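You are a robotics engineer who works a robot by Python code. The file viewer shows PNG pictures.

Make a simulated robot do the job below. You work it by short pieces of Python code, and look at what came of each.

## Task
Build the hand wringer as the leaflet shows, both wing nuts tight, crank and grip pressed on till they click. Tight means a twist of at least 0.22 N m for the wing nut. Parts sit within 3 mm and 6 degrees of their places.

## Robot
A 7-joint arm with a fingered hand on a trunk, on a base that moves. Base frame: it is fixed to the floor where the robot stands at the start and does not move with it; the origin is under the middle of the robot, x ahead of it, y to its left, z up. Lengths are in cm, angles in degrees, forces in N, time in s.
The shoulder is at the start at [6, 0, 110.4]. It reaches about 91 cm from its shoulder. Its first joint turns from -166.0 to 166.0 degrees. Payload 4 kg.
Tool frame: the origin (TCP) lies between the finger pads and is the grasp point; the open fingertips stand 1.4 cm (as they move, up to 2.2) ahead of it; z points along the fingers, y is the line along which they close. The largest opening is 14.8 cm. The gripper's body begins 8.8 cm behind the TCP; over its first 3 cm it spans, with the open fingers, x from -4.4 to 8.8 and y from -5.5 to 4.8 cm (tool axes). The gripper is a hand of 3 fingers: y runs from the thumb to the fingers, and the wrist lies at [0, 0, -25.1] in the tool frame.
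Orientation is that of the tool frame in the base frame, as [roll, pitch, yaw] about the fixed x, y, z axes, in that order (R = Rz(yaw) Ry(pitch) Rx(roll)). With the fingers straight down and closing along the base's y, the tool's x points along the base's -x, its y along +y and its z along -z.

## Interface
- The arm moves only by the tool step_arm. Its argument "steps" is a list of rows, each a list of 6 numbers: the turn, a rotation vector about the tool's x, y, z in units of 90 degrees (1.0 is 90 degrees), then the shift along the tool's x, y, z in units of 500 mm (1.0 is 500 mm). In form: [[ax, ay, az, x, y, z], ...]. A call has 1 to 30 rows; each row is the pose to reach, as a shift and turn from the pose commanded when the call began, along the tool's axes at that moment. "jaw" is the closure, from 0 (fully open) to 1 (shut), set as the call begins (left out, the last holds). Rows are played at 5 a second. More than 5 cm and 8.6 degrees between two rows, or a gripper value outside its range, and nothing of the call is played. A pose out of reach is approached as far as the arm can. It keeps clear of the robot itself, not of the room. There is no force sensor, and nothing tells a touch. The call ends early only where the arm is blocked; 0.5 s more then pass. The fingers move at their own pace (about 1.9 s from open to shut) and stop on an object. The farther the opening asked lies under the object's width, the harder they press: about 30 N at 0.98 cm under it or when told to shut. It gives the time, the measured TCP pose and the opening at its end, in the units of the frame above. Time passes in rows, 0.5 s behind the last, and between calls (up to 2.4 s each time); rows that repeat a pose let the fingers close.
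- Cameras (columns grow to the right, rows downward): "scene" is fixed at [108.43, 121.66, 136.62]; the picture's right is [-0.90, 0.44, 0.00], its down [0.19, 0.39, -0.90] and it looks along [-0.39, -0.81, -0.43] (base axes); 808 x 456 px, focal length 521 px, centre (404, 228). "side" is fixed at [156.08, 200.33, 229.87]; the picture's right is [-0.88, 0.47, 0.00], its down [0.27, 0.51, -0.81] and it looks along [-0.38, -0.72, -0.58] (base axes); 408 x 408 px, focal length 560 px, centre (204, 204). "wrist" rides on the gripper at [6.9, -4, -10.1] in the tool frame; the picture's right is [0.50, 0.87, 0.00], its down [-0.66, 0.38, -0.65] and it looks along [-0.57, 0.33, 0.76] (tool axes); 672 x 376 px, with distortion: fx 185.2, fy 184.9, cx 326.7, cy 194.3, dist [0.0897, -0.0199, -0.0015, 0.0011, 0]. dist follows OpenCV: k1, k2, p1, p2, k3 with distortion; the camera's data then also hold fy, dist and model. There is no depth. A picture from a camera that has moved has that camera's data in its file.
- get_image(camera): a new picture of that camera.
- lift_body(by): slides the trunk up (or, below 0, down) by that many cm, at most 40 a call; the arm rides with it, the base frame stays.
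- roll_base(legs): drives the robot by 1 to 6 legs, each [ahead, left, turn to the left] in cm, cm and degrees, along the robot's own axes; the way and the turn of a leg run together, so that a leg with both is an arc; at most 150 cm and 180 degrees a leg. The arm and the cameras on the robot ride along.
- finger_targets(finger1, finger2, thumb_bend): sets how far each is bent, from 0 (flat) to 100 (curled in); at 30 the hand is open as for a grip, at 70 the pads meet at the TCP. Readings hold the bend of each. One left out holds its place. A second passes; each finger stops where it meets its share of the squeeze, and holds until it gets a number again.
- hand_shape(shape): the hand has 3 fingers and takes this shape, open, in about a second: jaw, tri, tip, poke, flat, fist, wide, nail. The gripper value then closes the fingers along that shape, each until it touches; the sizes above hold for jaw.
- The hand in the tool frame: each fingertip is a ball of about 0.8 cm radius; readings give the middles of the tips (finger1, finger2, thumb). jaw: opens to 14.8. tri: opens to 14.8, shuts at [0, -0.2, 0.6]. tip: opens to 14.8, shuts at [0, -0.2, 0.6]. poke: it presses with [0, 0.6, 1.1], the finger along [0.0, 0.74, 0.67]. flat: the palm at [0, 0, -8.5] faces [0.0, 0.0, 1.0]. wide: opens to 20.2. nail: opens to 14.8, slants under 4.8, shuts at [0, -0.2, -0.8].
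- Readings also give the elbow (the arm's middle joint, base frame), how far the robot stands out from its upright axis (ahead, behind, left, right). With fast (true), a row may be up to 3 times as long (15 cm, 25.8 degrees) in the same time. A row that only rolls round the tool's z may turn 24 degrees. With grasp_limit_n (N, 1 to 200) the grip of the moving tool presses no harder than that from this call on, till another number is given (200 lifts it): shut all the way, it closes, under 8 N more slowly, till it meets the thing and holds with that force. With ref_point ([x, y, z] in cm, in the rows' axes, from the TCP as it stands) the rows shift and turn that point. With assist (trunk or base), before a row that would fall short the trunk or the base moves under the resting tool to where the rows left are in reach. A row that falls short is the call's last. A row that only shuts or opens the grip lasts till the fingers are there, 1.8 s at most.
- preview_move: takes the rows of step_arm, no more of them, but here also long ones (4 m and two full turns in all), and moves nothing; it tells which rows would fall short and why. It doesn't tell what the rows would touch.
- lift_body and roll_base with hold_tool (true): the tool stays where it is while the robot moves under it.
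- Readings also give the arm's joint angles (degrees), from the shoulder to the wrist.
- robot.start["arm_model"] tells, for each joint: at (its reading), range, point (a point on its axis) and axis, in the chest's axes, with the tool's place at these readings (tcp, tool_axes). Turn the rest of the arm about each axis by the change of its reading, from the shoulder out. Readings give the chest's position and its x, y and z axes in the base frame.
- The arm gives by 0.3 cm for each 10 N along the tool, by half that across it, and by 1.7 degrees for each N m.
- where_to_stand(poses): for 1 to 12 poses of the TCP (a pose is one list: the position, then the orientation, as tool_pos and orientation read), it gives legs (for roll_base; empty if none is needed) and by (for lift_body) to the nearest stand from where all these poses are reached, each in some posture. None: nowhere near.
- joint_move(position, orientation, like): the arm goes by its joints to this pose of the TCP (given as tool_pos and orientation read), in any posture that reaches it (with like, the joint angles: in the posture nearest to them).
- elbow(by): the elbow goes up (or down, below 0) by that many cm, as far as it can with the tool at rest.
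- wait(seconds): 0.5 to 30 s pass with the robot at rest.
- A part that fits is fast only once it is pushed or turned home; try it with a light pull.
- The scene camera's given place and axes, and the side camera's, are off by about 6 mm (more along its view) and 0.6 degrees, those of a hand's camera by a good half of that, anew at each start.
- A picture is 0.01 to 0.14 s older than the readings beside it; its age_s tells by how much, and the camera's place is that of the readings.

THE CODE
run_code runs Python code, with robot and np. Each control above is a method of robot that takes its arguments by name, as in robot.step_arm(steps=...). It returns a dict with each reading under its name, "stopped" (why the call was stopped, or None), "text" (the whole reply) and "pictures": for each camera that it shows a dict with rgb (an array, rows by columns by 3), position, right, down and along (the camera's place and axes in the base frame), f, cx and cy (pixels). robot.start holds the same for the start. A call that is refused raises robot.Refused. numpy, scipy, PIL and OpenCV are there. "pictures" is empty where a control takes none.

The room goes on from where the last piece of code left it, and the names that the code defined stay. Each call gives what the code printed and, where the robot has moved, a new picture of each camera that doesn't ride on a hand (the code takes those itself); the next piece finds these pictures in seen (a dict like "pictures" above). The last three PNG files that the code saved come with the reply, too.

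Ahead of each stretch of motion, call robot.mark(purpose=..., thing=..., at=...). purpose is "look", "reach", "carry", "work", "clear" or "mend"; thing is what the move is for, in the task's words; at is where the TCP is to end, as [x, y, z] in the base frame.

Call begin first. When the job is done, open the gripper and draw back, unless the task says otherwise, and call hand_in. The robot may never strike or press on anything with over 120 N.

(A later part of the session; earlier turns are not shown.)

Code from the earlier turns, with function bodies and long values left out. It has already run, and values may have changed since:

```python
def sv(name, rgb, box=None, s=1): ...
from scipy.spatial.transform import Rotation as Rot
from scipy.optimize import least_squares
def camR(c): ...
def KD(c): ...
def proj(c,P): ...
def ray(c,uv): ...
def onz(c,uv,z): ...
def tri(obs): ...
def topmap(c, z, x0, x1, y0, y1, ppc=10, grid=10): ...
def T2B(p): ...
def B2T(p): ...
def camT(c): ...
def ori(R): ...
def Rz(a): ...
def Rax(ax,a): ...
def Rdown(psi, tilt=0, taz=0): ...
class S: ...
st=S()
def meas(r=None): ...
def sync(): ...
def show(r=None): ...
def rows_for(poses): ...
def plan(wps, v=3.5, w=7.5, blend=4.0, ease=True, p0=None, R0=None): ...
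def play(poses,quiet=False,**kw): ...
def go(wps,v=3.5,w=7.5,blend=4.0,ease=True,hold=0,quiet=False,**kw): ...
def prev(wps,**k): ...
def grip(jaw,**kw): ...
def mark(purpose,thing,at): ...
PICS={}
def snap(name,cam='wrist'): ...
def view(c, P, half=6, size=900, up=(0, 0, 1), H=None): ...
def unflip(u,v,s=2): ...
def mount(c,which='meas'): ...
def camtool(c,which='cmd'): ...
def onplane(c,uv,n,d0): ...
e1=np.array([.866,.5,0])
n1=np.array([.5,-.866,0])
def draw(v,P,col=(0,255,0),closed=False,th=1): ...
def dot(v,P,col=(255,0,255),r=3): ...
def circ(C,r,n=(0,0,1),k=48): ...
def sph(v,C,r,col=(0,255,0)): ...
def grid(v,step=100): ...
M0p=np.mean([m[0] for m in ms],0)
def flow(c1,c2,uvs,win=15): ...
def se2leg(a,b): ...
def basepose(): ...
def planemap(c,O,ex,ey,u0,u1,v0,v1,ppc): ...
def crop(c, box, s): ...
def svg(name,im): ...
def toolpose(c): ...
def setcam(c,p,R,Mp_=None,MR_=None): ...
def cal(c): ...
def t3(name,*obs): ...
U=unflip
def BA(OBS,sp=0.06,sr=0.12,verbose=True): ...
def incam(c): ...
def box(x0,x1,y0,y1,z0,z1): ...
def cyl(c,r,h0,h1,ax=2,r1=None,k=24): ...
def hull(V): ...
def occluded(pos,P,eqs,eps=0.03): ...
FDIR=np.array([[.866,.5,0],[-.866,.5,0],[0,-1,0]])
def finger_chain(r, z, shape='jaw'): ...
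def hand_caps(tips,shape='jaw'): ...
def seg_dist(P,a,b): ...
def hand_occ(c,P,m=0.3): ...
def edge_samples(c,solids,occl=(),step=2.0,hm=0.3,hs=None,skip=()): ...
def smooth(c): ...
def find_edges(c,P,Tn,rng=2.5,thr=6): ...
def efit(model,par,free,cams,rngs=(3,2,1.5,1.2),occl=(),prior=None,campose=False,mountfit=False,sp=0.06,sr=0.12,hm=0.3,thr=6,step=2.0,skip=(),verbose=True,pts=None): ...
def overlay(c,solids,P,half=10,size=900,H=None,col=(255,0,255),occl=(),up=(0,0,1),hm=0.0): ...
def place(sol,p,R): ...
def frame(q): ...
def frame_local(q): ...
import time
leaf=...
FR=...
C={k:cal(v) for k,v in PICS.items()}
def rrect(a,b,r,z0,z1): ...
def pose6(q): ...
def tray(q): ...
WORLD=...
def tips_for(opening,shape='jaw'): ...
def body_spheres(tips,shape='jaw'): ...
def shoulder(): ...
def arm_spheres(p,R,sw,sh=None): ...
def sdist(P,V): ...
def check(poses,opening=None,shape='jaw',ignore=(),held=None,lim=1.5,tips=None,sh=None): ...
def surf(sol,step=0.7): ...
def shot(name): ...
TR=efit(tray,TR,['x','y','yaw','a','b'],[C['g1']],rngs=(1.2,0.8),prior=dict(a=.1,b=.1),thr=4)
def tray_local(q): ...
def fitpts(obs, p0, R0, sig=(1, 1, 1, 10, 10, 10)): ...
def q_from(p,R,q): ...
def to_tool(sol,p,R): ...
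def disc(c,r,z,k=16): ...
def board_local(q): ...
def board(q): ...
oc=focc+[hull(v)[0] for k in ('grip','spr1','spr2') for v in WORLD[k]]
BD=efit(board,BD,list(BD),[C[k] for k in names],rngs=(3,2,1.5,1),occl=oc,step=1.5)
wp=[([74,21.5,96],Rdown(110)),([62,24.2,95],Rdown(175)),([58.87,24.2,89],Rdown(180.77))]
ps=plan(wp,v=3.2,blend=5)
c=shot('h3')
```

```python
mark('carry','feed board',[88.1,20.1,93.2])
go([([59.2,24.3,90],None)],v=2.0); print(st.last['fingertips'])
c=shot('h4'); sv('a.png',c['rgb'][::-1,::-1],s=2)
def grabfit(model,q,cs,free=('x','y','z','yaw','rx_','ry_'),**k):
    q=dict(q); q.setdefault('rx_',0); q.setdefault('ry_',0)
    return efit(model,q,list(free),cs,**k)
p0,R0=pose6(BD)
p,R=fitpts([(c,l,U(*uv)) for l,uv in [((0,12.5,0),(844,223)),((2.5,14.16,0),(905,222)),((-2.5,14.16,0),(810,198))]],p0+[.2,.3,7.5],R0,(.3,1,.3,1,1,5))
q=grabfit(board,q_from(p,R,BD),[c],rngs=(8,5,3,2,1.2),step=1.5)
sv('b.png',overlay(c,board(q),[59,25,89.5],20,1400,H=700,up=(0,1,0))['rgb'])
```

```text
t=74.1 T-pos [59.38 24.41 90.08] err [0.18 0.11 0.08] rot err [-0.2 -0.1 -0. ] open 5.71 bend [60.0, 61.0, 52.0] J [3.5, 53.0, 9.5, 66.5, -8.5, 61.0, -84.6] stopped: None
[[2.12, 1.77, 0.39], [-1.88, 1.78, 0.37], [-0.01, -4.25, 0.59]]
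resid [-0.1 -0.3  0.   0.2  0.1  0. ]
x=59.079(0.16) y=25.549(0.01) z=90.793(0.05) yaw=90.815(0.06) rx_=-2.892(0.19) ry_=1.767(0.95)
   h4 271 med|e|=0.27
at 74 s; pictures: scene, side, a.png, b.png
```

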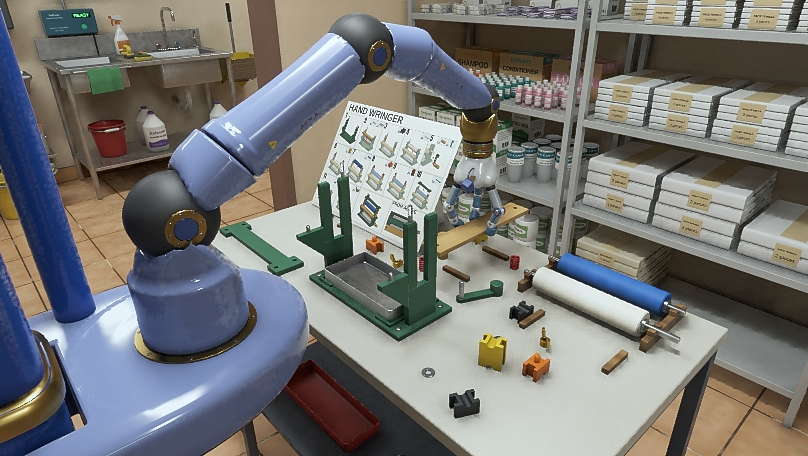

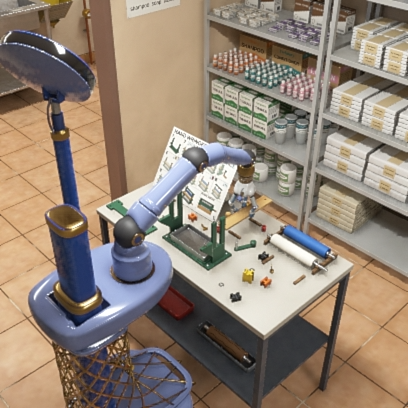

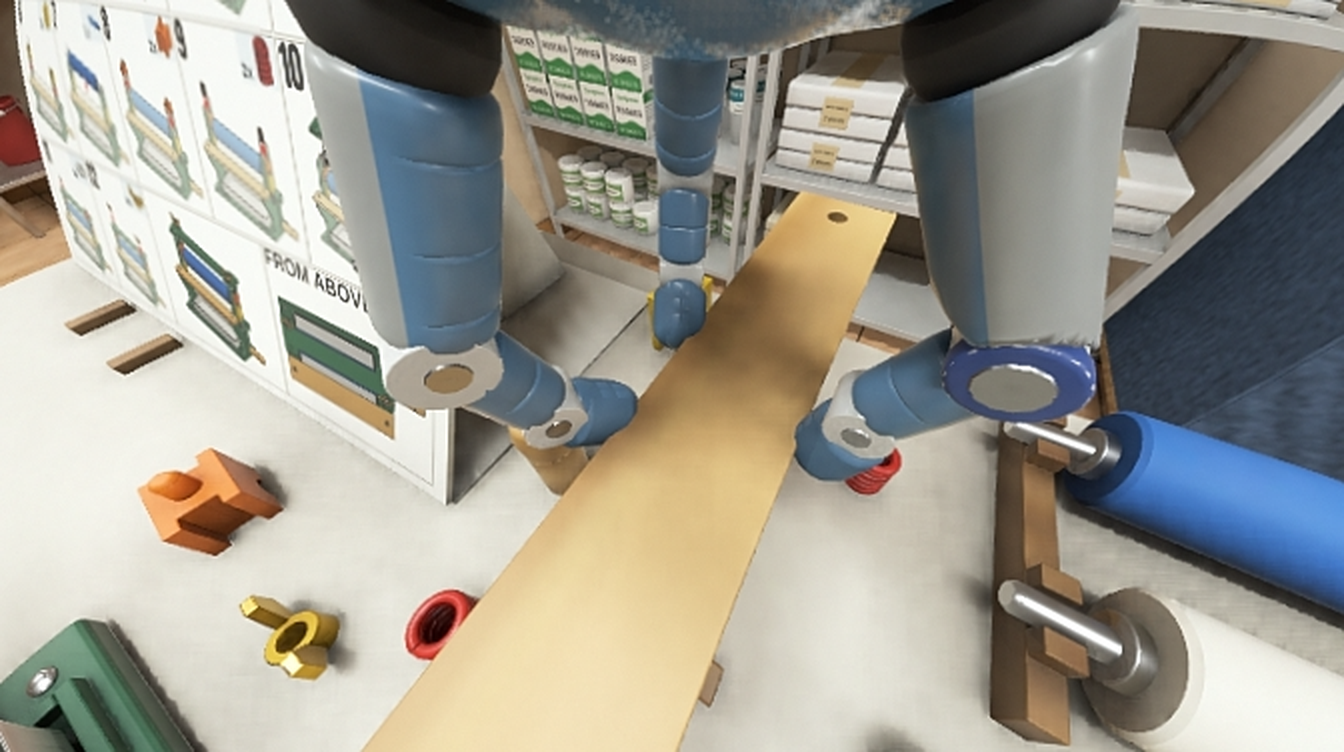

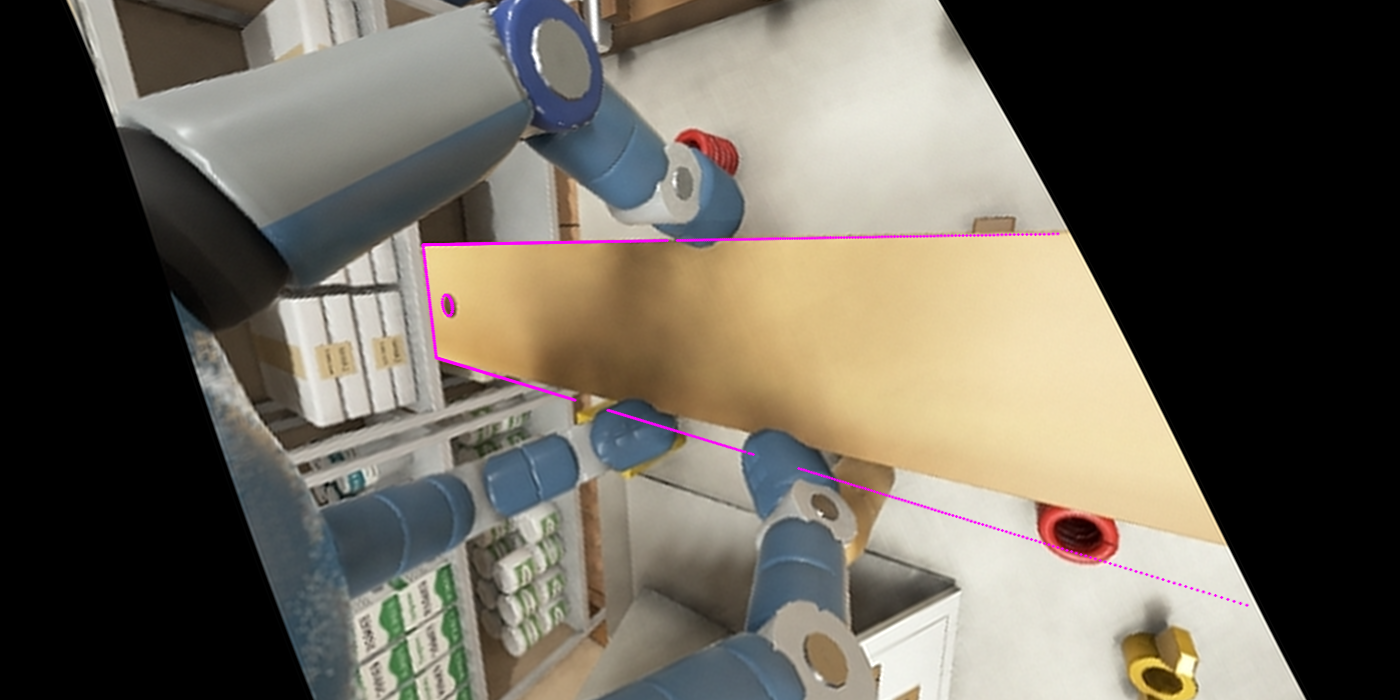

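```python
def fitpl(pts,lines,p0,R0,sig=(1,1,1,10,10,10)):
    def f(x):
        R=Rot.from_rotvec(np.radians(x[3:])).as_matrix()@R0; p=p0+x[:3]; r=[]
        for c,L,uv in pts: r+=list((proj(c,p+R@np.array(L))-uv)/0.6)
        for c,A,B,uv in lines:
            n=np.cross(p+R@np.array(A)-c['position'],p+R@np.array(B)-c['position']); r.append(ray(c,uv)@n/np.linalg.norm(n)*c['f']/0.6)
        return np.r_[r,x/np.array(sig)]
    s=least_squares(f,np.zeros(6)); print('resid',(s.fun[:-6]*.6).round(1))
    return p0+s.x[:3],Rot.from_rotvec(np.radians(s.x[3:])).as_matrix()@R0
c=C['h4']
Lf=((-2.5,-14,0),(-2.5,14,0)); Rt=((2.5,-14,0),(2.5,14,0))
p,R=fitpl([(c,l,U(*uv)) for l,uv in [((0,12.5,0),(838,217)),((2.5,14.16,0),(897,213)),((-2.5,14.16,0),(801,193))]],
  [(c,*Lf,U(362,751)),(c,*Lf,U(540,520)),(c,*Rt,U(678,751)),(c,*Rt,U(780,490))],p0+[.2,.3,7.5],R0,(.3,1,.5,3,3,5))
q=grabfit(board,q_from(p,R,BD),[c],rngs=(3,2,1.2),step=1.5,prior=dict(x=.3))
sv('b.png',overlay(c,board(q),[59,25,89.5],20,1400,H=700,up=(0,1,0))['rgb'])
print(c['tool'][0],(c['tips']@c['tool'][1].T+c['tool'][0]-pose6(q)[0])@pose6(q)[1])
s5=camT(seen['scene']); sv('c.png',s5['rgb'],(420,170,550,280),9)
```

```text
resid [ 0.1 -0.  -0.1 -0.   0.1  0.2  0.7 -0.8 -0.1  0.2]
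x=59.253(0.10) y=25.556(0.01) z=89.903(0.03) yaw=90.981(0.05) rx_=1.071(0.13) ry_=1.883(0.86)
   h4 342 med|e|=0.15 
[59.315 24.333 90.181] [[-2.993 -2.162 -0.167]
 [-2.998  1.838 -0.22 ]
 [ 3.033 -0.041 -0.224]]
at 74 s; pictures: b.png, c.png
```

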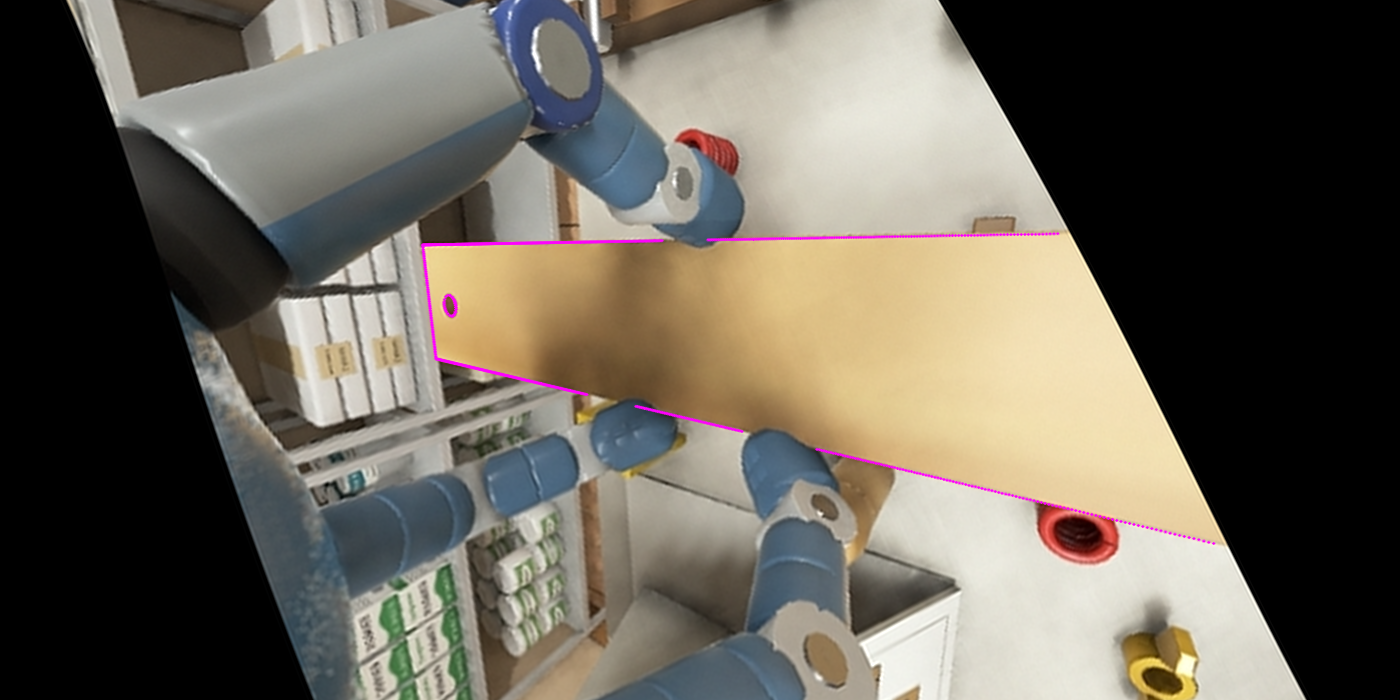

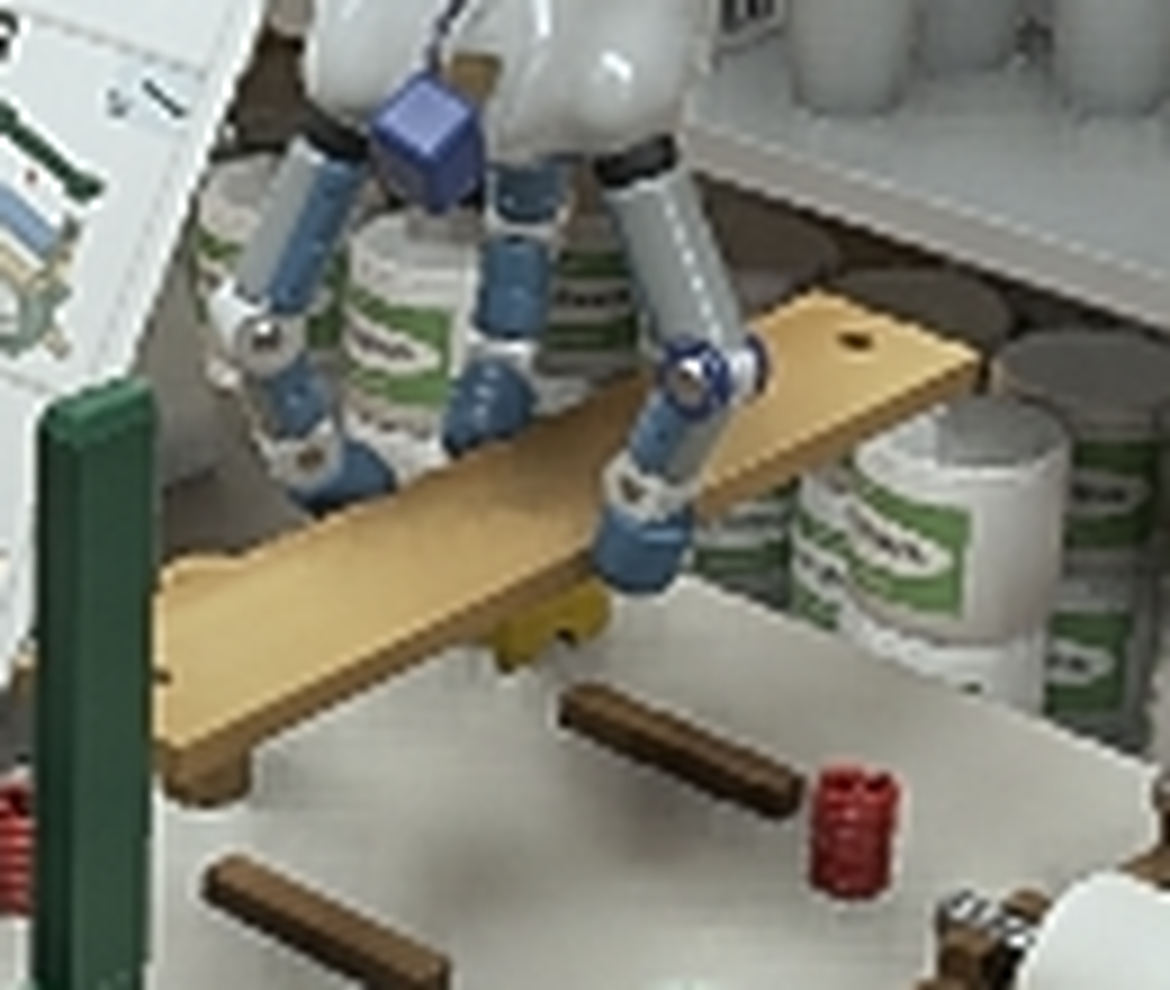

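```python
def inhand(q,c):
    p,R=pose6(q); tp,tR=c['tool']; return tR.T@(p-tp),tR.T@R
def toolfor(p,R,ih):
    tR=R@ih[1].T; return np.array(p,float)-tR@ih[0],tR
def objat(tp,tR,ih): return tp+tR@ih[0],tR@ih[1]
def FP(l): return np.array([FR['x'],FR['y'],FR['z']])+Rz(FR['yaw'])@np.array(l,float)
RF=Rz(FR['yaw'])
q['ry_']=0.8
ih=inhand(q,c); held=surf(to_tool([board(q)[0]],*c['tool']),1.0); del WORLD['board']
WORLD['bsticks']=[box(52.2,53.3,21.7,28.7,80,81.05),box(64.7,65.8,21.8,28.8,80,81.05)]
tp,tR=toolfor(FP([6.8,0,12.9+3.0]),RF,ih); print(tp)
wp=[([63,25,107.5],Rdown(170)),([76,22,109],Rdown(120)),(tp+[1.8,0,13],tR),(tp+[1.2,0,5],tR),(tp,tR)]
ps=plan(wp,v=3.0,w=6,blend=5); check(ps,held=held,lim=2); prev(wp)
```

```text
[87.983 20.044 96.191]
clearance: frame-held 0.90 at [88.  20.  96.2]
every row is in reach
fingertips at the last pose, as now bent (base frame): [[78.9, 39.4, 95.8], [77.8, 43.3, 95.8], [84.2, 43.1, 95.7]]
at 74 s; pictures: scene, side
```

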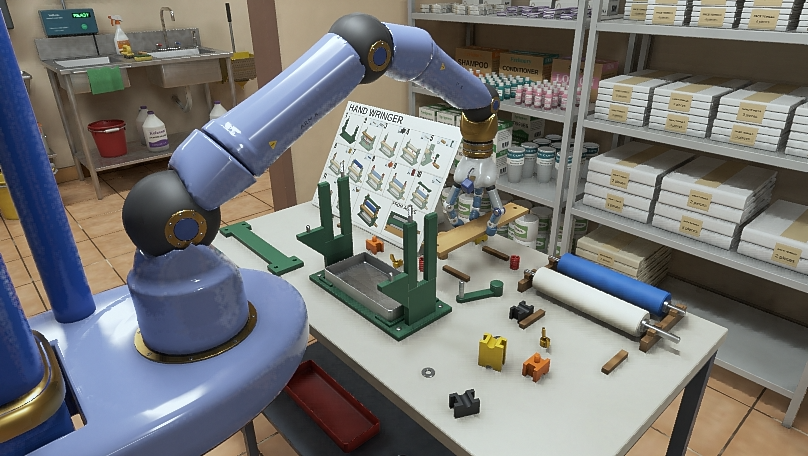

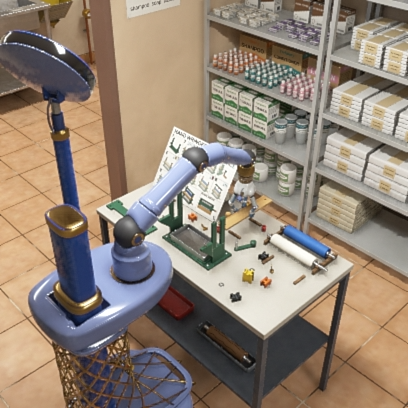

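```python
play(ps); print(st.last['fingertips'])
c=shot('h5'); sv('a.png',c['rgb'][::-1,::-1],s=2)
q=grabfit(board,q_from(*objat(*c['tool'],ih),BD),[c],rngs=(4,3,2,1.2),step=1.5,prior=dict(y=.3,ry_=1))
fq=efit(frame,FR,['x','y','z','yaw'],[c],rngs=(2,1.2),occl=[hull(board(q)[0])[0],hull(WORLD['tray'][0])[0]],prior=dict(x=.1,y=.1,z=.1,yaw=.2))
sv('b.png',overlay(c,board(q)+frame(FR),[88,27,95],12,1200,H=900)['rgb'])
```

```text
t=79.6 T-pos [88.11 20.08 96.24] err [0.13 0.03 0.05] rot err [-0.3 -0.1  0.4] open 5.83 bend [60.0, 62.0, 51.0] J [-6.3, 6.1, 3.8, 133.4, 1.4, 40.9, 8.1] stopped: None
[[2.25, 1.72, 0.48], [-1.86, 1.64, 0.31], [-0.02, -4.33, 0.59]]
x=89.339(0.01) y=19.961(0.09) z=96.097(0.03) yaw=0.852(0.04) rx_=-0.079(0.13) ry_=0.654(0.82)
   h5 344 med|e|=0.12 
x=82.280(0.01) y=19.994(0.01) z=80.072(0.02) yaw=0.628(0.07)
   h5 446 med|e|=0.44
at 80 s; pictures: scene, side, a.png, b.png
```

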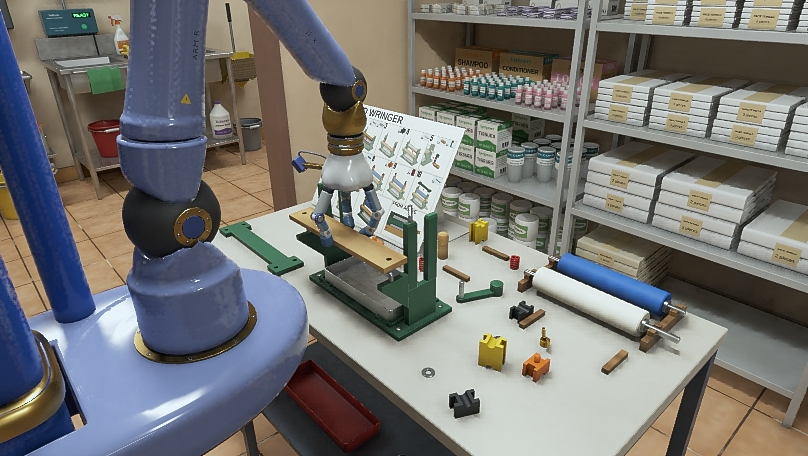

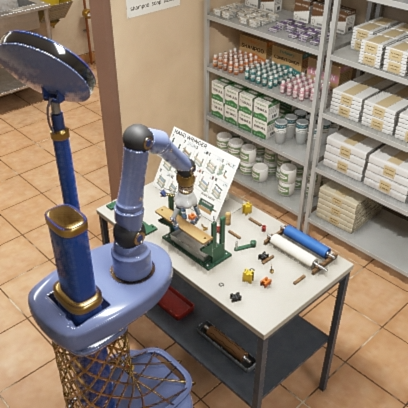

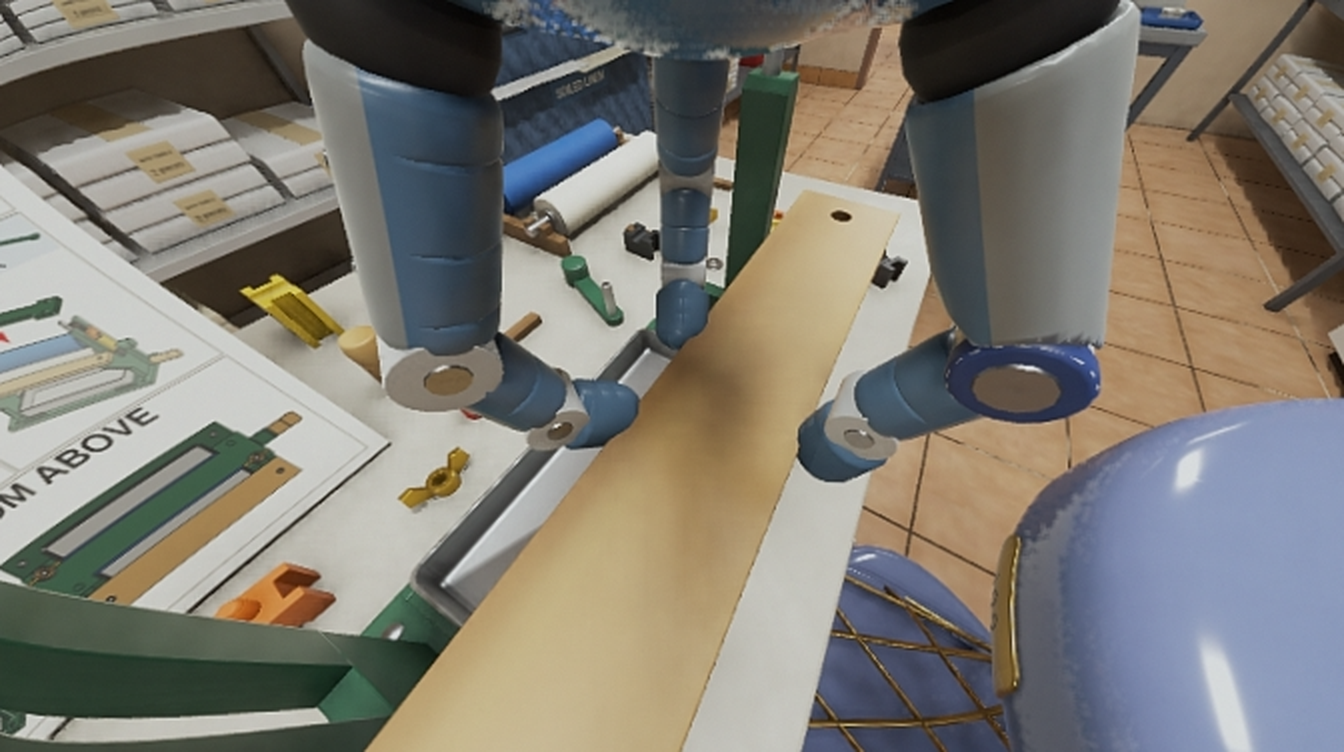

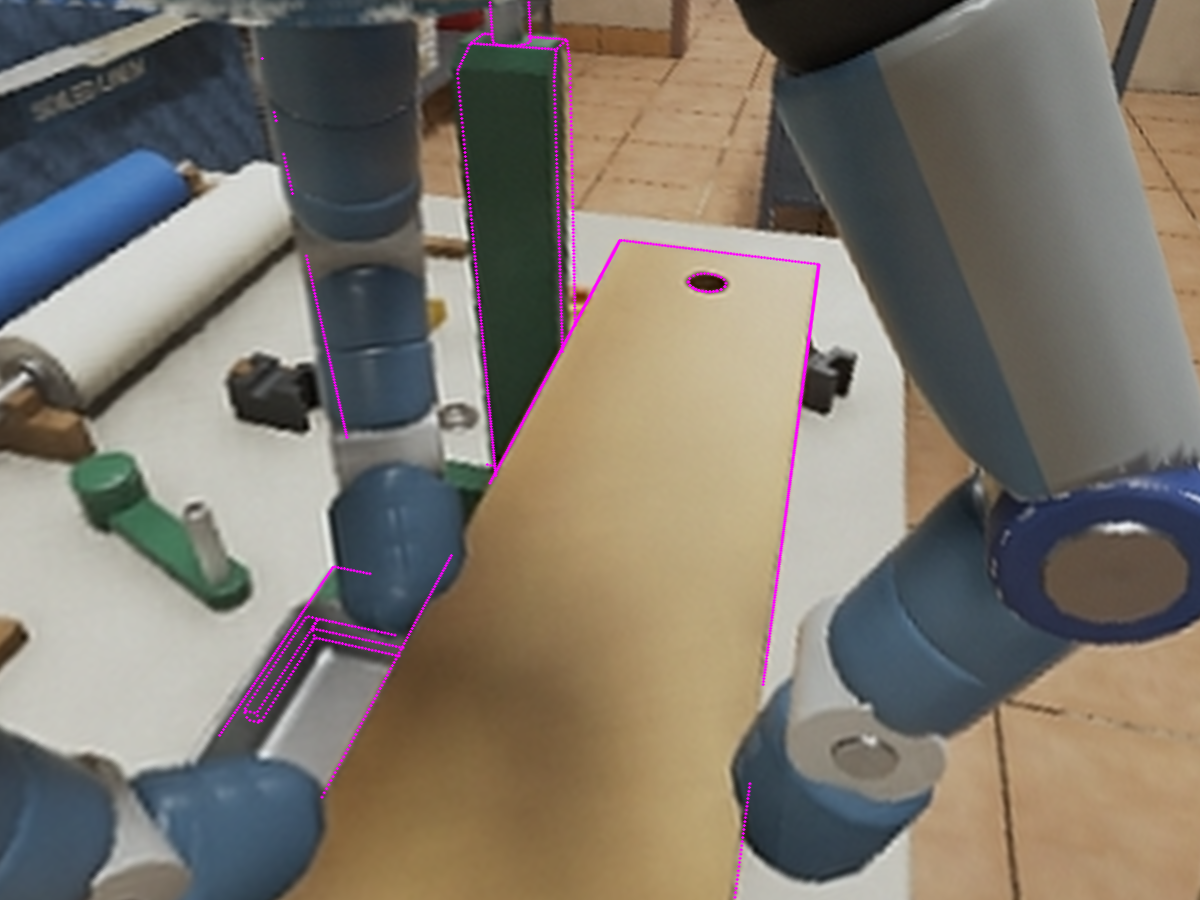

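```python
_es=edge_samples
def edge_samples(c,solids,occl=(),step=2.0,hm=0.3,hs=None,skip=()):
    return _es(c,solids,list(occl)+list(c.get('occl',[])),step,hm,hs,tuple(skip)+tuple(c.get('skip',())))
def hand_caps(tips,shape='jaw'):
    caps=[]
    for e,t in zip(FDIR,tips):
        t=np.array(t,float); lat=t-e*(t@e); lat[2]=0
        ch=[np.r_[e[:2]*q[0],q[1]]+lat*w for q,w in zip(finger_chain(t@e,t[2],shape),(0,.4,.8,1))]
        caps+=[(ch[0],ch[1],1.1),(ch[1],ch[1],1.2),(ch[1],ch[2],0.95),(ch[2],ch[3],1.0)]
    return caps
ct=incam(PICS['h1'])
for uv,off in [((356,391),1.0),((466,475),.85)]:
    P=onplane(ct,U(*uv),n1,off); print(P@e1,P[2])
print(finger_chain(5.6,0.6))
nF=len(frame(FR)); railidx=[i for i in range(nF) if i>0 and (i-1)%9>=6]
def both(q): return frame(dict(FR,**{k:q[k] for k in ('x','y','z','yaw','xo','xi','t','py','zt','zb','zs','xb','bx','by','bz')}))+board(dict(BD,x=q['Bx'],y=q['By'],z=q['Bz'],yaw=q['Byaw']))
names=['b1','b2r','b3','b4','d1','d2','f1','f2','f3','f5','f6','f7','f8','g1','g8','h1','h2','h5']
cams=[]
trq=dict(TR,x=82.41,y=20.05,z=81.2,yaw=.6); trocc=[hull(rrect(5.5,10.6,.6,81.2,83.8)@RF.T+[82.41,20.05,0])[0]]
for k in names:
    d=dict(cal(PICS[k])); d['skip']=list(railidx)
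    if k in('g8','h1','h2','h5'): d['occl']=list(trocc)
    if k=='h5': d['occl'].append(hull(board(q)[0])[0]); d['skip']+=[nF,nF+1,nF+2]
    cams.append(d)
G={k:FR[k] for k in ('x','y','z','yaw','xo','xi','t','py','zt','zb','zs','xb','bx','by','bz')}; G.update(Bx=BD['x'],By=BD['y'],Bz=BD['z'],Byaw=BD['yaw'])
t0=time.time()
G2,cs,Mp2,MR2=efit(both,G,[k for k in G if k!='z'],cams,rngs=(2,1.3),campose=True,mountfit=True,step=4,occl=[hull(v)[0] for v in leaf+WORLD['grip']],sp=0.05,sr=0.1)
print(time.time()-t0,Mp2-M0p)
```

```text
6.630607663303451 -5.005016950928245
6.547680382328853 -1.570874179165715
(array([ 3.7, -8.9]), array([ 6.778, -5.023]), array([ 5.947, -1.623]), array([5.6, 0.6]))
x=82.420(0.02) y=20.017(0.02) yaw=0.653(0.05) xo=3.386(0.01) xi=1.252(0.01) t=0.589(0.00) py=12.491(0.01) zt=21.067(0.02) zb=11.827(0.03) zs=8.504(0.02) xb=9.221(0.02) bx=6.749(0.01) by=14.113(0.02) bz=1.104(0.02) Bx=58.851(0.02) By=25.225(0.02) Bz=81.991(0.02) Byaw=91.140(0.07)
   b1 203 med|e|=0.30 [ 0.01 -0.03 -0.   -0.02  0.03  0.  ]
   b2r 156 med|e|=0.29 [ 0.02 -0.02  0.02 -0.04 -0.01  0.07]
   b3 107 med|e|=0.38 [ 0.    0.03 -0.03 -0.    0.04  0.08]
   b4 87 med|e|=0.27 [ 0.    0.02 -0.   -0.02 -0.06 -0.05]
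   d1 219 med|e|=0.29 [ 0.03  0.01  0.    0.   -0.   -0.02]
   d2 253 med|e|=0.29 [-0.07 -0.02 -0.01  0.07  0.16  0.09]
   f1 252 med|e|=0.21 [-0.02 -0.01 -0.   -0.02  0.06  0.06]
   f2 369 med|e|=0.19 [-0.03 -0.   -0.01  0.03 -0.01 -0.07]
   f3 264 med|e|=0.22 [ 0.02  0.05 -0.05  0.12 -0.05 -0.  ]
   f5 100 med|e|=0.34 [ 0.01  0.07 -0.1   0.1  -0.03 -0.05]
   f6 248 med|e|=0.22 [ 0.01  0.   -0.02  0.08  0.02 -0.02]
   f7 466 med|e|=0.21 [ 0.03 -0.06 -0.03 -0.07  0.06 -0.  ]
   f8 264 med|e|=0.26 [-0.06 -0.08  0.01 -0.13  0.05  0.02]
   g1 149 med|e|=0.29 [ 0.01 -0.03 -0.01  0.01  0.02 -0.01]
   g8 301 med|e|=0.11 [ 0.01 -0.    0.01 -0.    0.03  0.07]
   h1 243 med|e|=0.16 [-0.05  0.    0.    0.02  0.04 -0.1 ]
   h2 233 med|e|=0.19 [ 0.02  0.04 -0.06  0.01 -0.05 -0.04]
   h5 191 med|e|=0.29 [ 0.06  0.02 -0.03  0.08 -0.   -0.02]
mount d [-0.004 -0.065  0.    -0.06  -0.026  0.013] [0.026 0.025 0.001 0.034 0.043 0.041]
17.107295036315918 [-0.03   0.297  0.263]
at 80 s; pictures: none, as the robot has not moved
```

```python
Mp,MR=Mp2,MR2
C={k:cal(v) for k,v in PICS.items()}
for k,d in zip(names,cs): C[k]={a:b for a,b in d.items() if a not in('skip','occl')}
FR.update(x=82.42,y=20.017,yaw=0.65,zb=11.85,zs=8.55); RF=Rz(FR['yaw']); WORLD['frame']=frame(FR)
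JAW_R=[0.8,3,5.6,8.2,10.9]; JAW_A=[45,35,22,-8,-30]
c=C['h5']
q=grabfit(board,q,[c],rngs=(2,1.2),step=1.5,prior=dict(y=.3,ry_=1))
def toF(p): return RF.T@(np.array(p)-FP([0,0,0]))
print('board in frame',toF(pose6(q)[0]),q['yaw']-FR['yaw'])
def correct(q,pt,Rt,rot=(0,0,1)):
    # command that brings the object, seen at q, to pt, Rt (rot: which axes to correct)
    p,R=pose6(q); rv=Rot.from_matrix(Rt@R.T).as_rotvec()*np.array(rot); dR=Rot.from_rotvec(rv).as_matrix()
    return np.array(pt)+dR@(st.p-p),dR@st.R
tp,tR=correct(q,FP([6.8,0,12.85]),RF); print(tp)
go([(tp+[0,0,1.9],tR),(tp+[0,0,0.5],tR)],v=0.5,blend=0,ease=False); print(st.last['fingertips'])
c=shot('h6'); sv('a.png',c['rgb'][::-1,::-1],s=2)
ih=inhand(q,C['h5'])
q6=grabfit(board,q_from(*objat(*c['tool'],ih),BD),[c],rngs=(4,3,2,1.2),step=1.5,prior=dict(y=.3,ry_=1)); print(toF(pose6(q6)[0]))
```

```text
x=89.462(0.01) y=19.983(0.10) z=96.039(0.03) yaw=0.833(0.06) rx_=-0.011(0.16) ry_=1.025(0.80)
   h5 353 med|e|=0.13 
board in frame [ 7.041 -0.114 16.009] 0.18279969921811245
[87.741 20.16  93.032]
t=81.3 T-pos [87.77 20.18 93.62] err [0.03 0.02 0.09] rot err [-0.3  0.   0. ] open 5.83 bend [60.0, 62.0, 51.0] J [-6.2, 10.1, 3.6, 134.4, 1.3, 35.9, 8.3] stopped: None
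[[2.29, 1.65, 0.35], [-1.86, 1.64, 0.31], [-0.02, -4.33, 0.59]]
x=89.160(0.01) y=20.211(0.09) z=93.519(0.03) yaw=0.529(0.04) rx_=0.094(0.13) ry_=1.099(0.73)
   h6 357 med|e|=0.12 
[ 6.742  0.118 13.489]
at 81 s; pictures: scene, side, a.png
```

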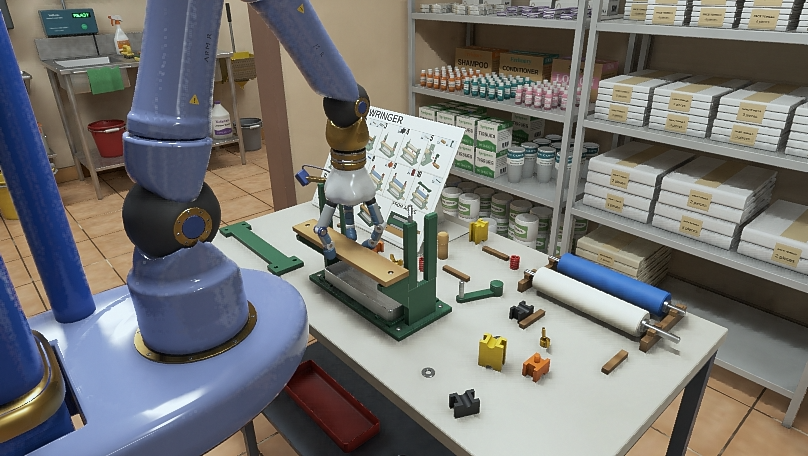

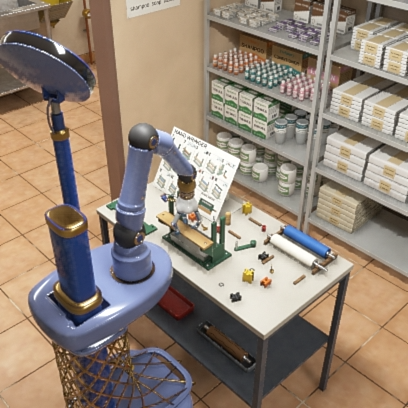

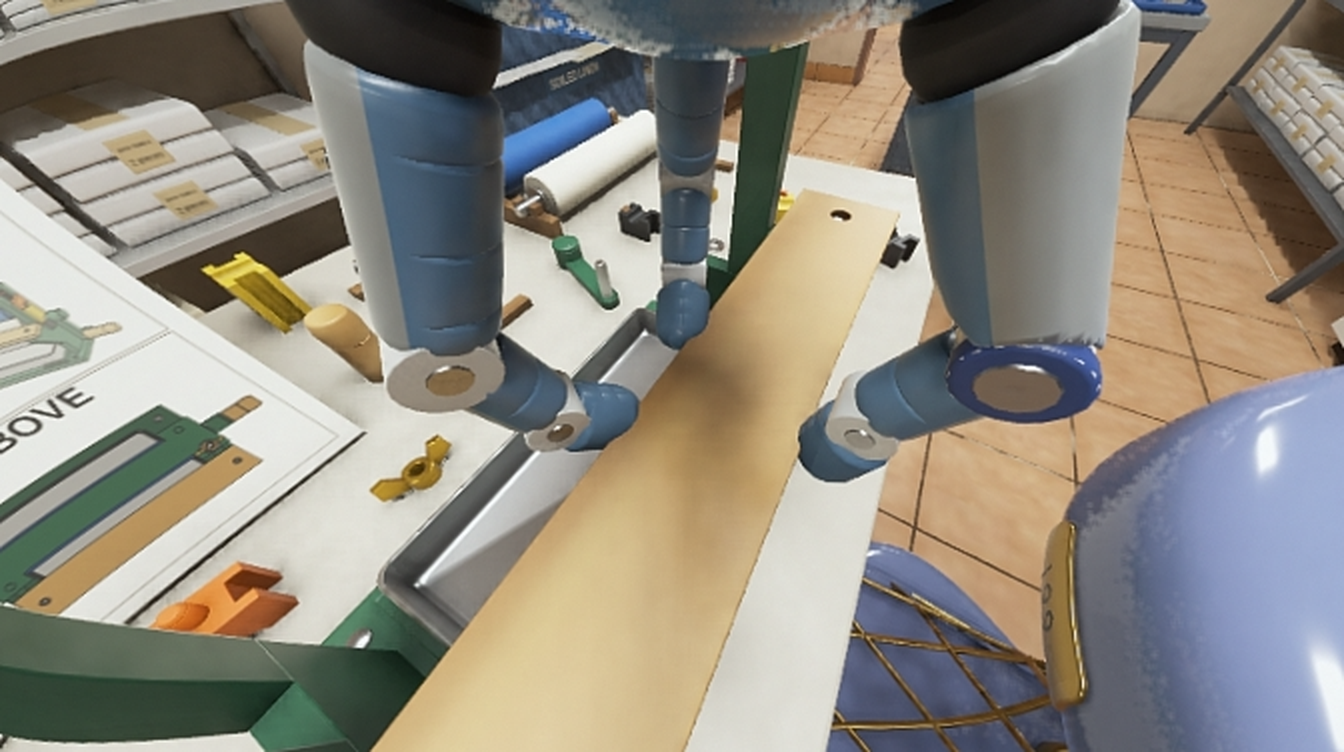

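```python
go([(st.p+[0.03,-0.05,-0.7],None)],v=0.4,ease=False)
mark('clear','feed board',st.p+[0,0,5])
grip(0.56); print(st.last['fingertips'])
c=shot('h7')
q7=grabfit(board,dict(q6,z=92.9),[c],rngs=(4,3,2,1.2),step=1.5,prior=dict(y=.3,ry_=1)); print(toF(pose6(q7)[0]))
WORLD['board']=place([board_local(BD)[0]],FP([6.8,0,12.87]),RF)
sv('a.png',np.concatenate([view(C['f5'],[92,52.3,81.3],3.6,700)['rgb'],view(C['f6'],[92,52.3,81.3],3.6,700)['rgb']],1))
sv('b.png',np.concatenate([view(C['f5'],[81.3,48.3,82.3],4,700)['rgb'],view(C['f6'],[81.3,48.3,82.3],4,700)['rgb']],1))
sv('c.png',np.concatenate([view(C['h1'],[71.3,5.4,81.5],3.6,700)['rgb'],view(C['g3'],[71.3,5.4,81.5],3.6,700)['rgb']],1))
```

```text
t=82.0 T-pos [87.87 20.22 93.03] err [0.1  0.11 0.2 ] rot err [-0.3  0.   0. ] open 5.84 bend [60.0, 62.0, 51.0] J [-6.3, 11.0, 3.6, 134.7, 1.2, 34.7, 8.4] stopped: None
t=83.6 T-pos [87.78 20.09 92.81] err [ 0.   -0.01 -0.02] rot err [-0.3  0.   0. ] open 8.97 bend [46.0, 46.0, 46.0] J [-6.4, 11.1, 3.6, 134.9, 1.1, 34.4, 8.5] stopped: None
[[4.54, 2.55, 0.58], [-4.63, 2.74, 0.56], [-0.02, -5.35, 0.54]]
x=89.129(0.00) y=20.217(0.09) z=92.830(0.03) yaw=0.584(0.04) rx_=-0.023(0.12) ry_=0.497(0.71)
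   h7 437 med|e|=0.10 
[ 6.711  0.124 12.8  ]
at 84 s; pictures: scene, side, a.png, b.png, c.png
```

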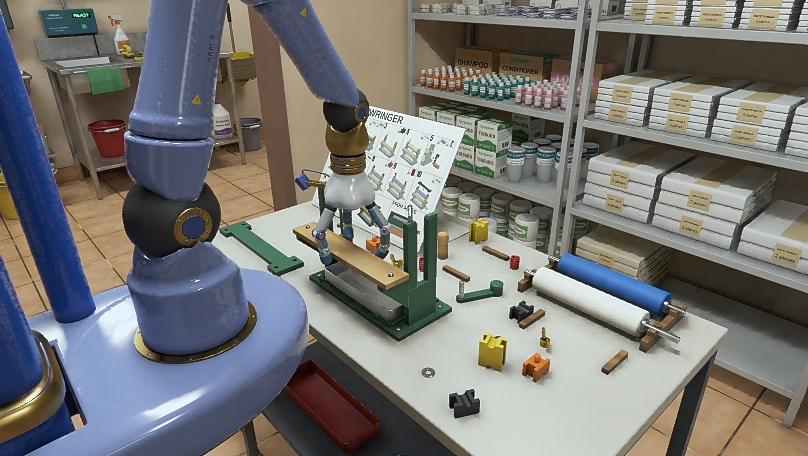

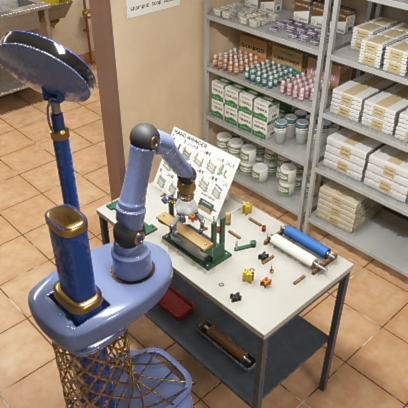

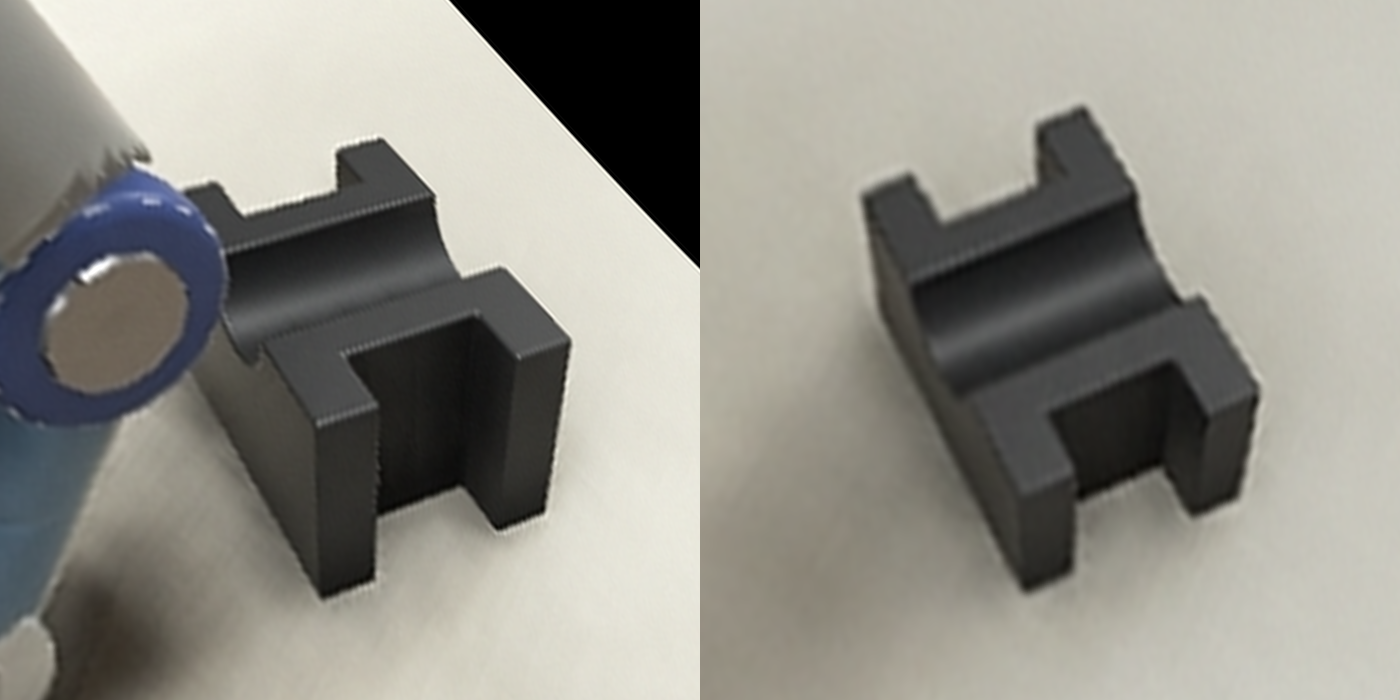

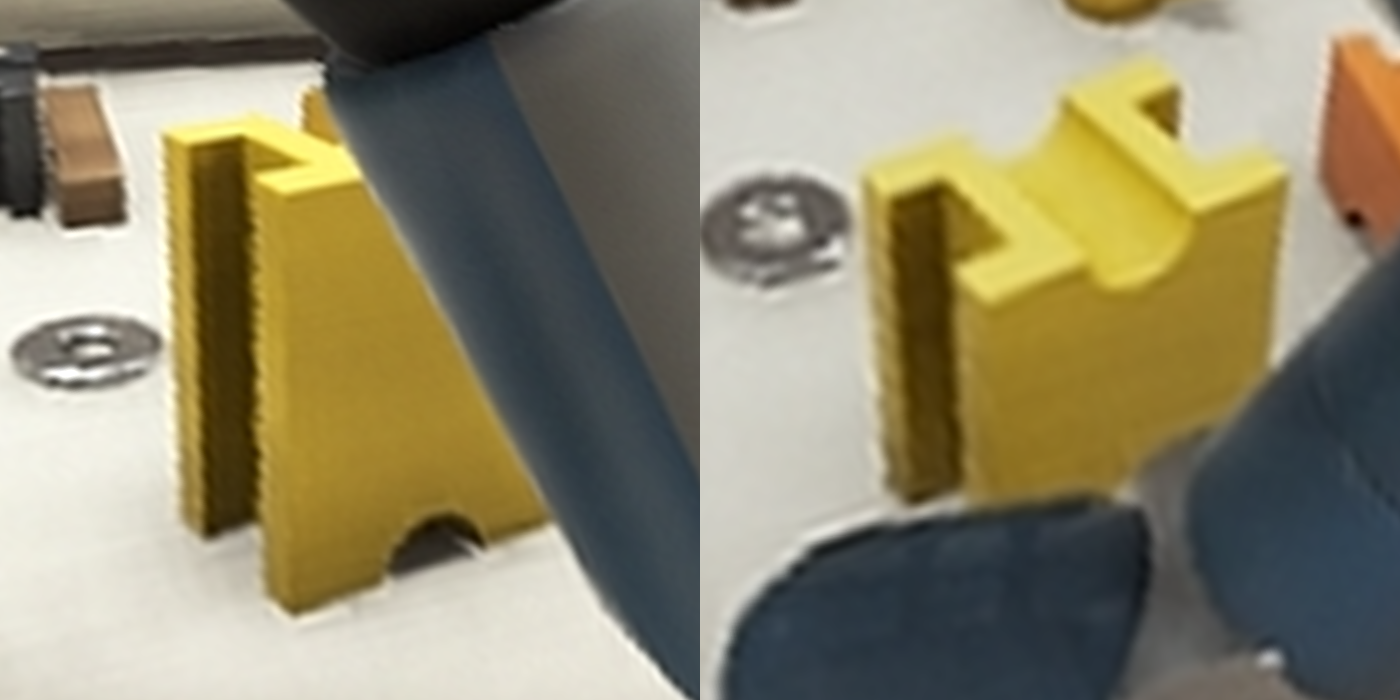

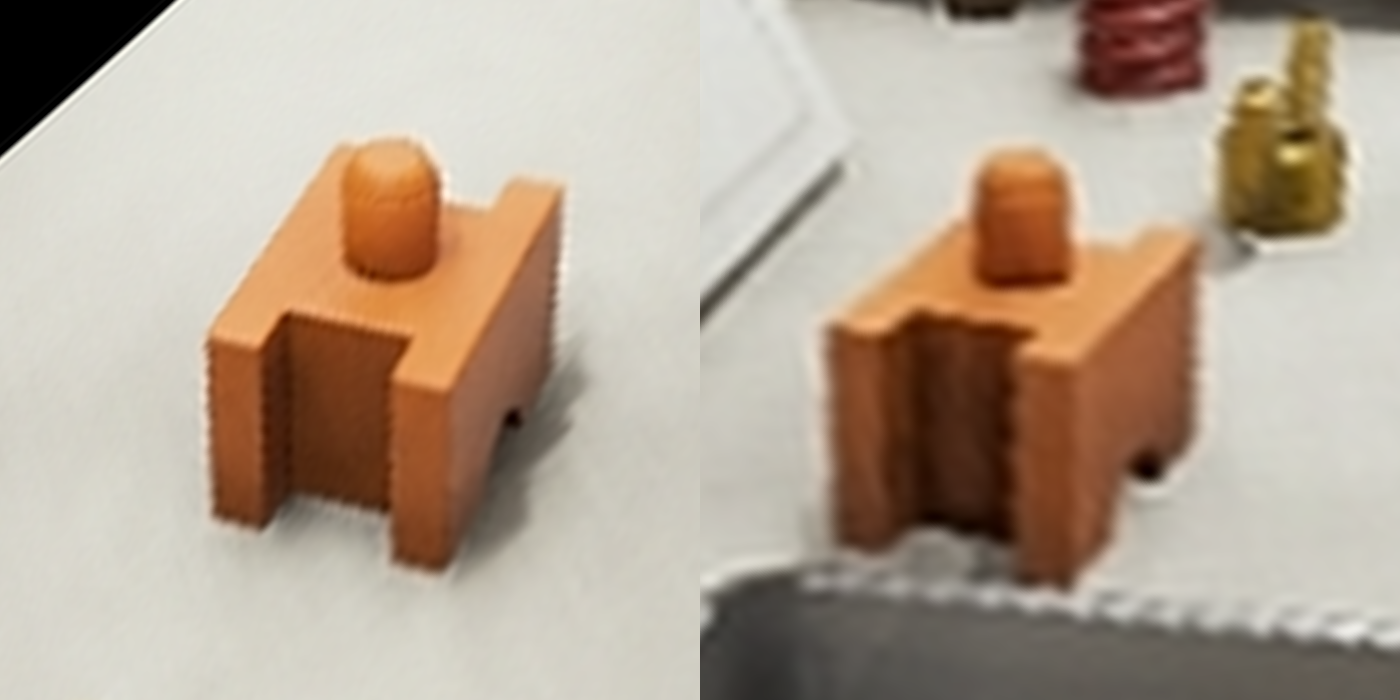

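```python
def inside(P,eqs):
    r=np.zeros(len(P),bool)
    for eq in eqs: r|=(P@eq[:,:3].T+eq[:,3]).max(1)<0
    return r
def edge_samples(c,solids,occl=(),step=2.0,hm=0.3,hs=None,skip=()):
    hs=hs or [hull(V) for V in solids]
    S_,P,Tn=_es(c,solids,list(occl)+list(c.get('occl',[])),step,hm,hs,tuple(skip)+tuple(c.get('skip',())))
    if not len(P): return S_,P,Tn
    off=np.r_[0,np.cumsum([len(V) for V in solids])]
    E=[hs[int(s[3])][1][(int(s[0])-off[int(s[3])],int(s[1])-off[int(s[3])])] for s in S_]
    na=np.array([e[0] for e in E]); nb=np.array([e[1] for e in E]); sq=np.array([abs(e[2]-90)<2 for e in E]); eqs=[h[0] for h in hs]
    ins=[inside(P+0.02*(a*na+b*nb),eqs) for a,b in ((1,1),(1,-1),(-1,1))]
    n=ins[0].astype(int)+ins[1]+ins[2]; thin=~inside(P-0.02*(na+nb),[eqs[i] for i in range(len(eqs))]) 
    keep=~sq|(n==0)|(n==2)|np.array([np.ptp(solids[int(s[3])],axis=0).min()<0.2 and len(solids[int(s[3])])>8 for s in S_])
    return S_[keep],P[keep],Tn[keep]
def block_local(q):
    L,W,cw,wl,H,g=[q[k] for k in ('L','W','cw','wl','H','g')]; s=[]
    for sx in (-1,1):
        s.append(box(sx*g,sx*wl,-W,W,0,H))
        for sy in (-1,1): s.append(box(sx*wl,sx*L,sy*cw,sy*W,0,H))
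    lo=g*.75 if q['kind'] in 'yo' else 0; hi=H-g*.75 if q['kind'] in 'yk' else H
    s.append(box(-g,g,-W,W,lo,hi))
    if q['kind']=='o': s.append(np.r_[cyl((0,0),q['pr'],H,H+q['ph']-.35,k=16),cyl((0,0),q['pr']*.6,H,H+q['ph'],k=16)[16:]])
    return s
def block(q): return place(block_local(q),*pose6(q))
def vpt(c,P,half,size,uv,dx=0): 
    v=view(c,P,half,size); return v,(uv[0]-dx,uv[1])
vA=view(C['f5'],[92,52.3,81.3],3.6,700); vB=view(C['f6'],[92,52.3,81.3],3.6,700)
K=[tri([(vA,a),(vB,(b[0]-700,b[1]))])[0] for a,b in [((318,425),(1022,497)),((570,337),(1258,387)),((382,138),(1083,105)),((323,598),(1028,592))]]; print(np.array(K))
vA=view(C['f6'],[81.3,48.3,82.3],4,700); Y=[onz(vA,(a-700,b),84.8) for a,b in [(988,305),(1288,167),(1157,62),(865,170)]]; print(np.array(Y))
vA=view(C['h1'],[71.3,5.4,81.5],3.6,700); O=[onz(vA,ab,82.2) for ab in [(208,340),(447,390),(565,183),(338,148)]]; print(np.array(O))
sv('a.png',np.concatenate([view(C[k],[67,42,81.3],4,500)['rgb'] for k in ('f3','b1','f8')],1))
sv('b.png',np.concatenate([view(C[k],[49.7,16.8,82.3],4,500)['rgb'] for k in ('b1','h1','f1')],1))
sv('c.png',np.concatenate([view(C[k],[77.5,54.5,81.3],4,500)['rgb'] for k in ('b1','b3','f2')],1))
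```

```text
[[93.173 50.438 82.394]
 [94.192 52.765 82.357]
 [90.829 54.312 82.391]
 [93.146 50.5   79.949]]
[[83.204 47.295 84.8  ]
 [81.655 50.819 84.8  ]
 [79.481 49.916 84.8  ]
 [80.808 46.399 84.8  ]]
[[72.469  6.503 82.2  ]
 [69.993  6.718 82.2  ]
 [69.562  2.847 82.2  ]
 [72.094  2.77  82.2  ]]
at 84 s; pictures: a.png, b.png, c.png
```

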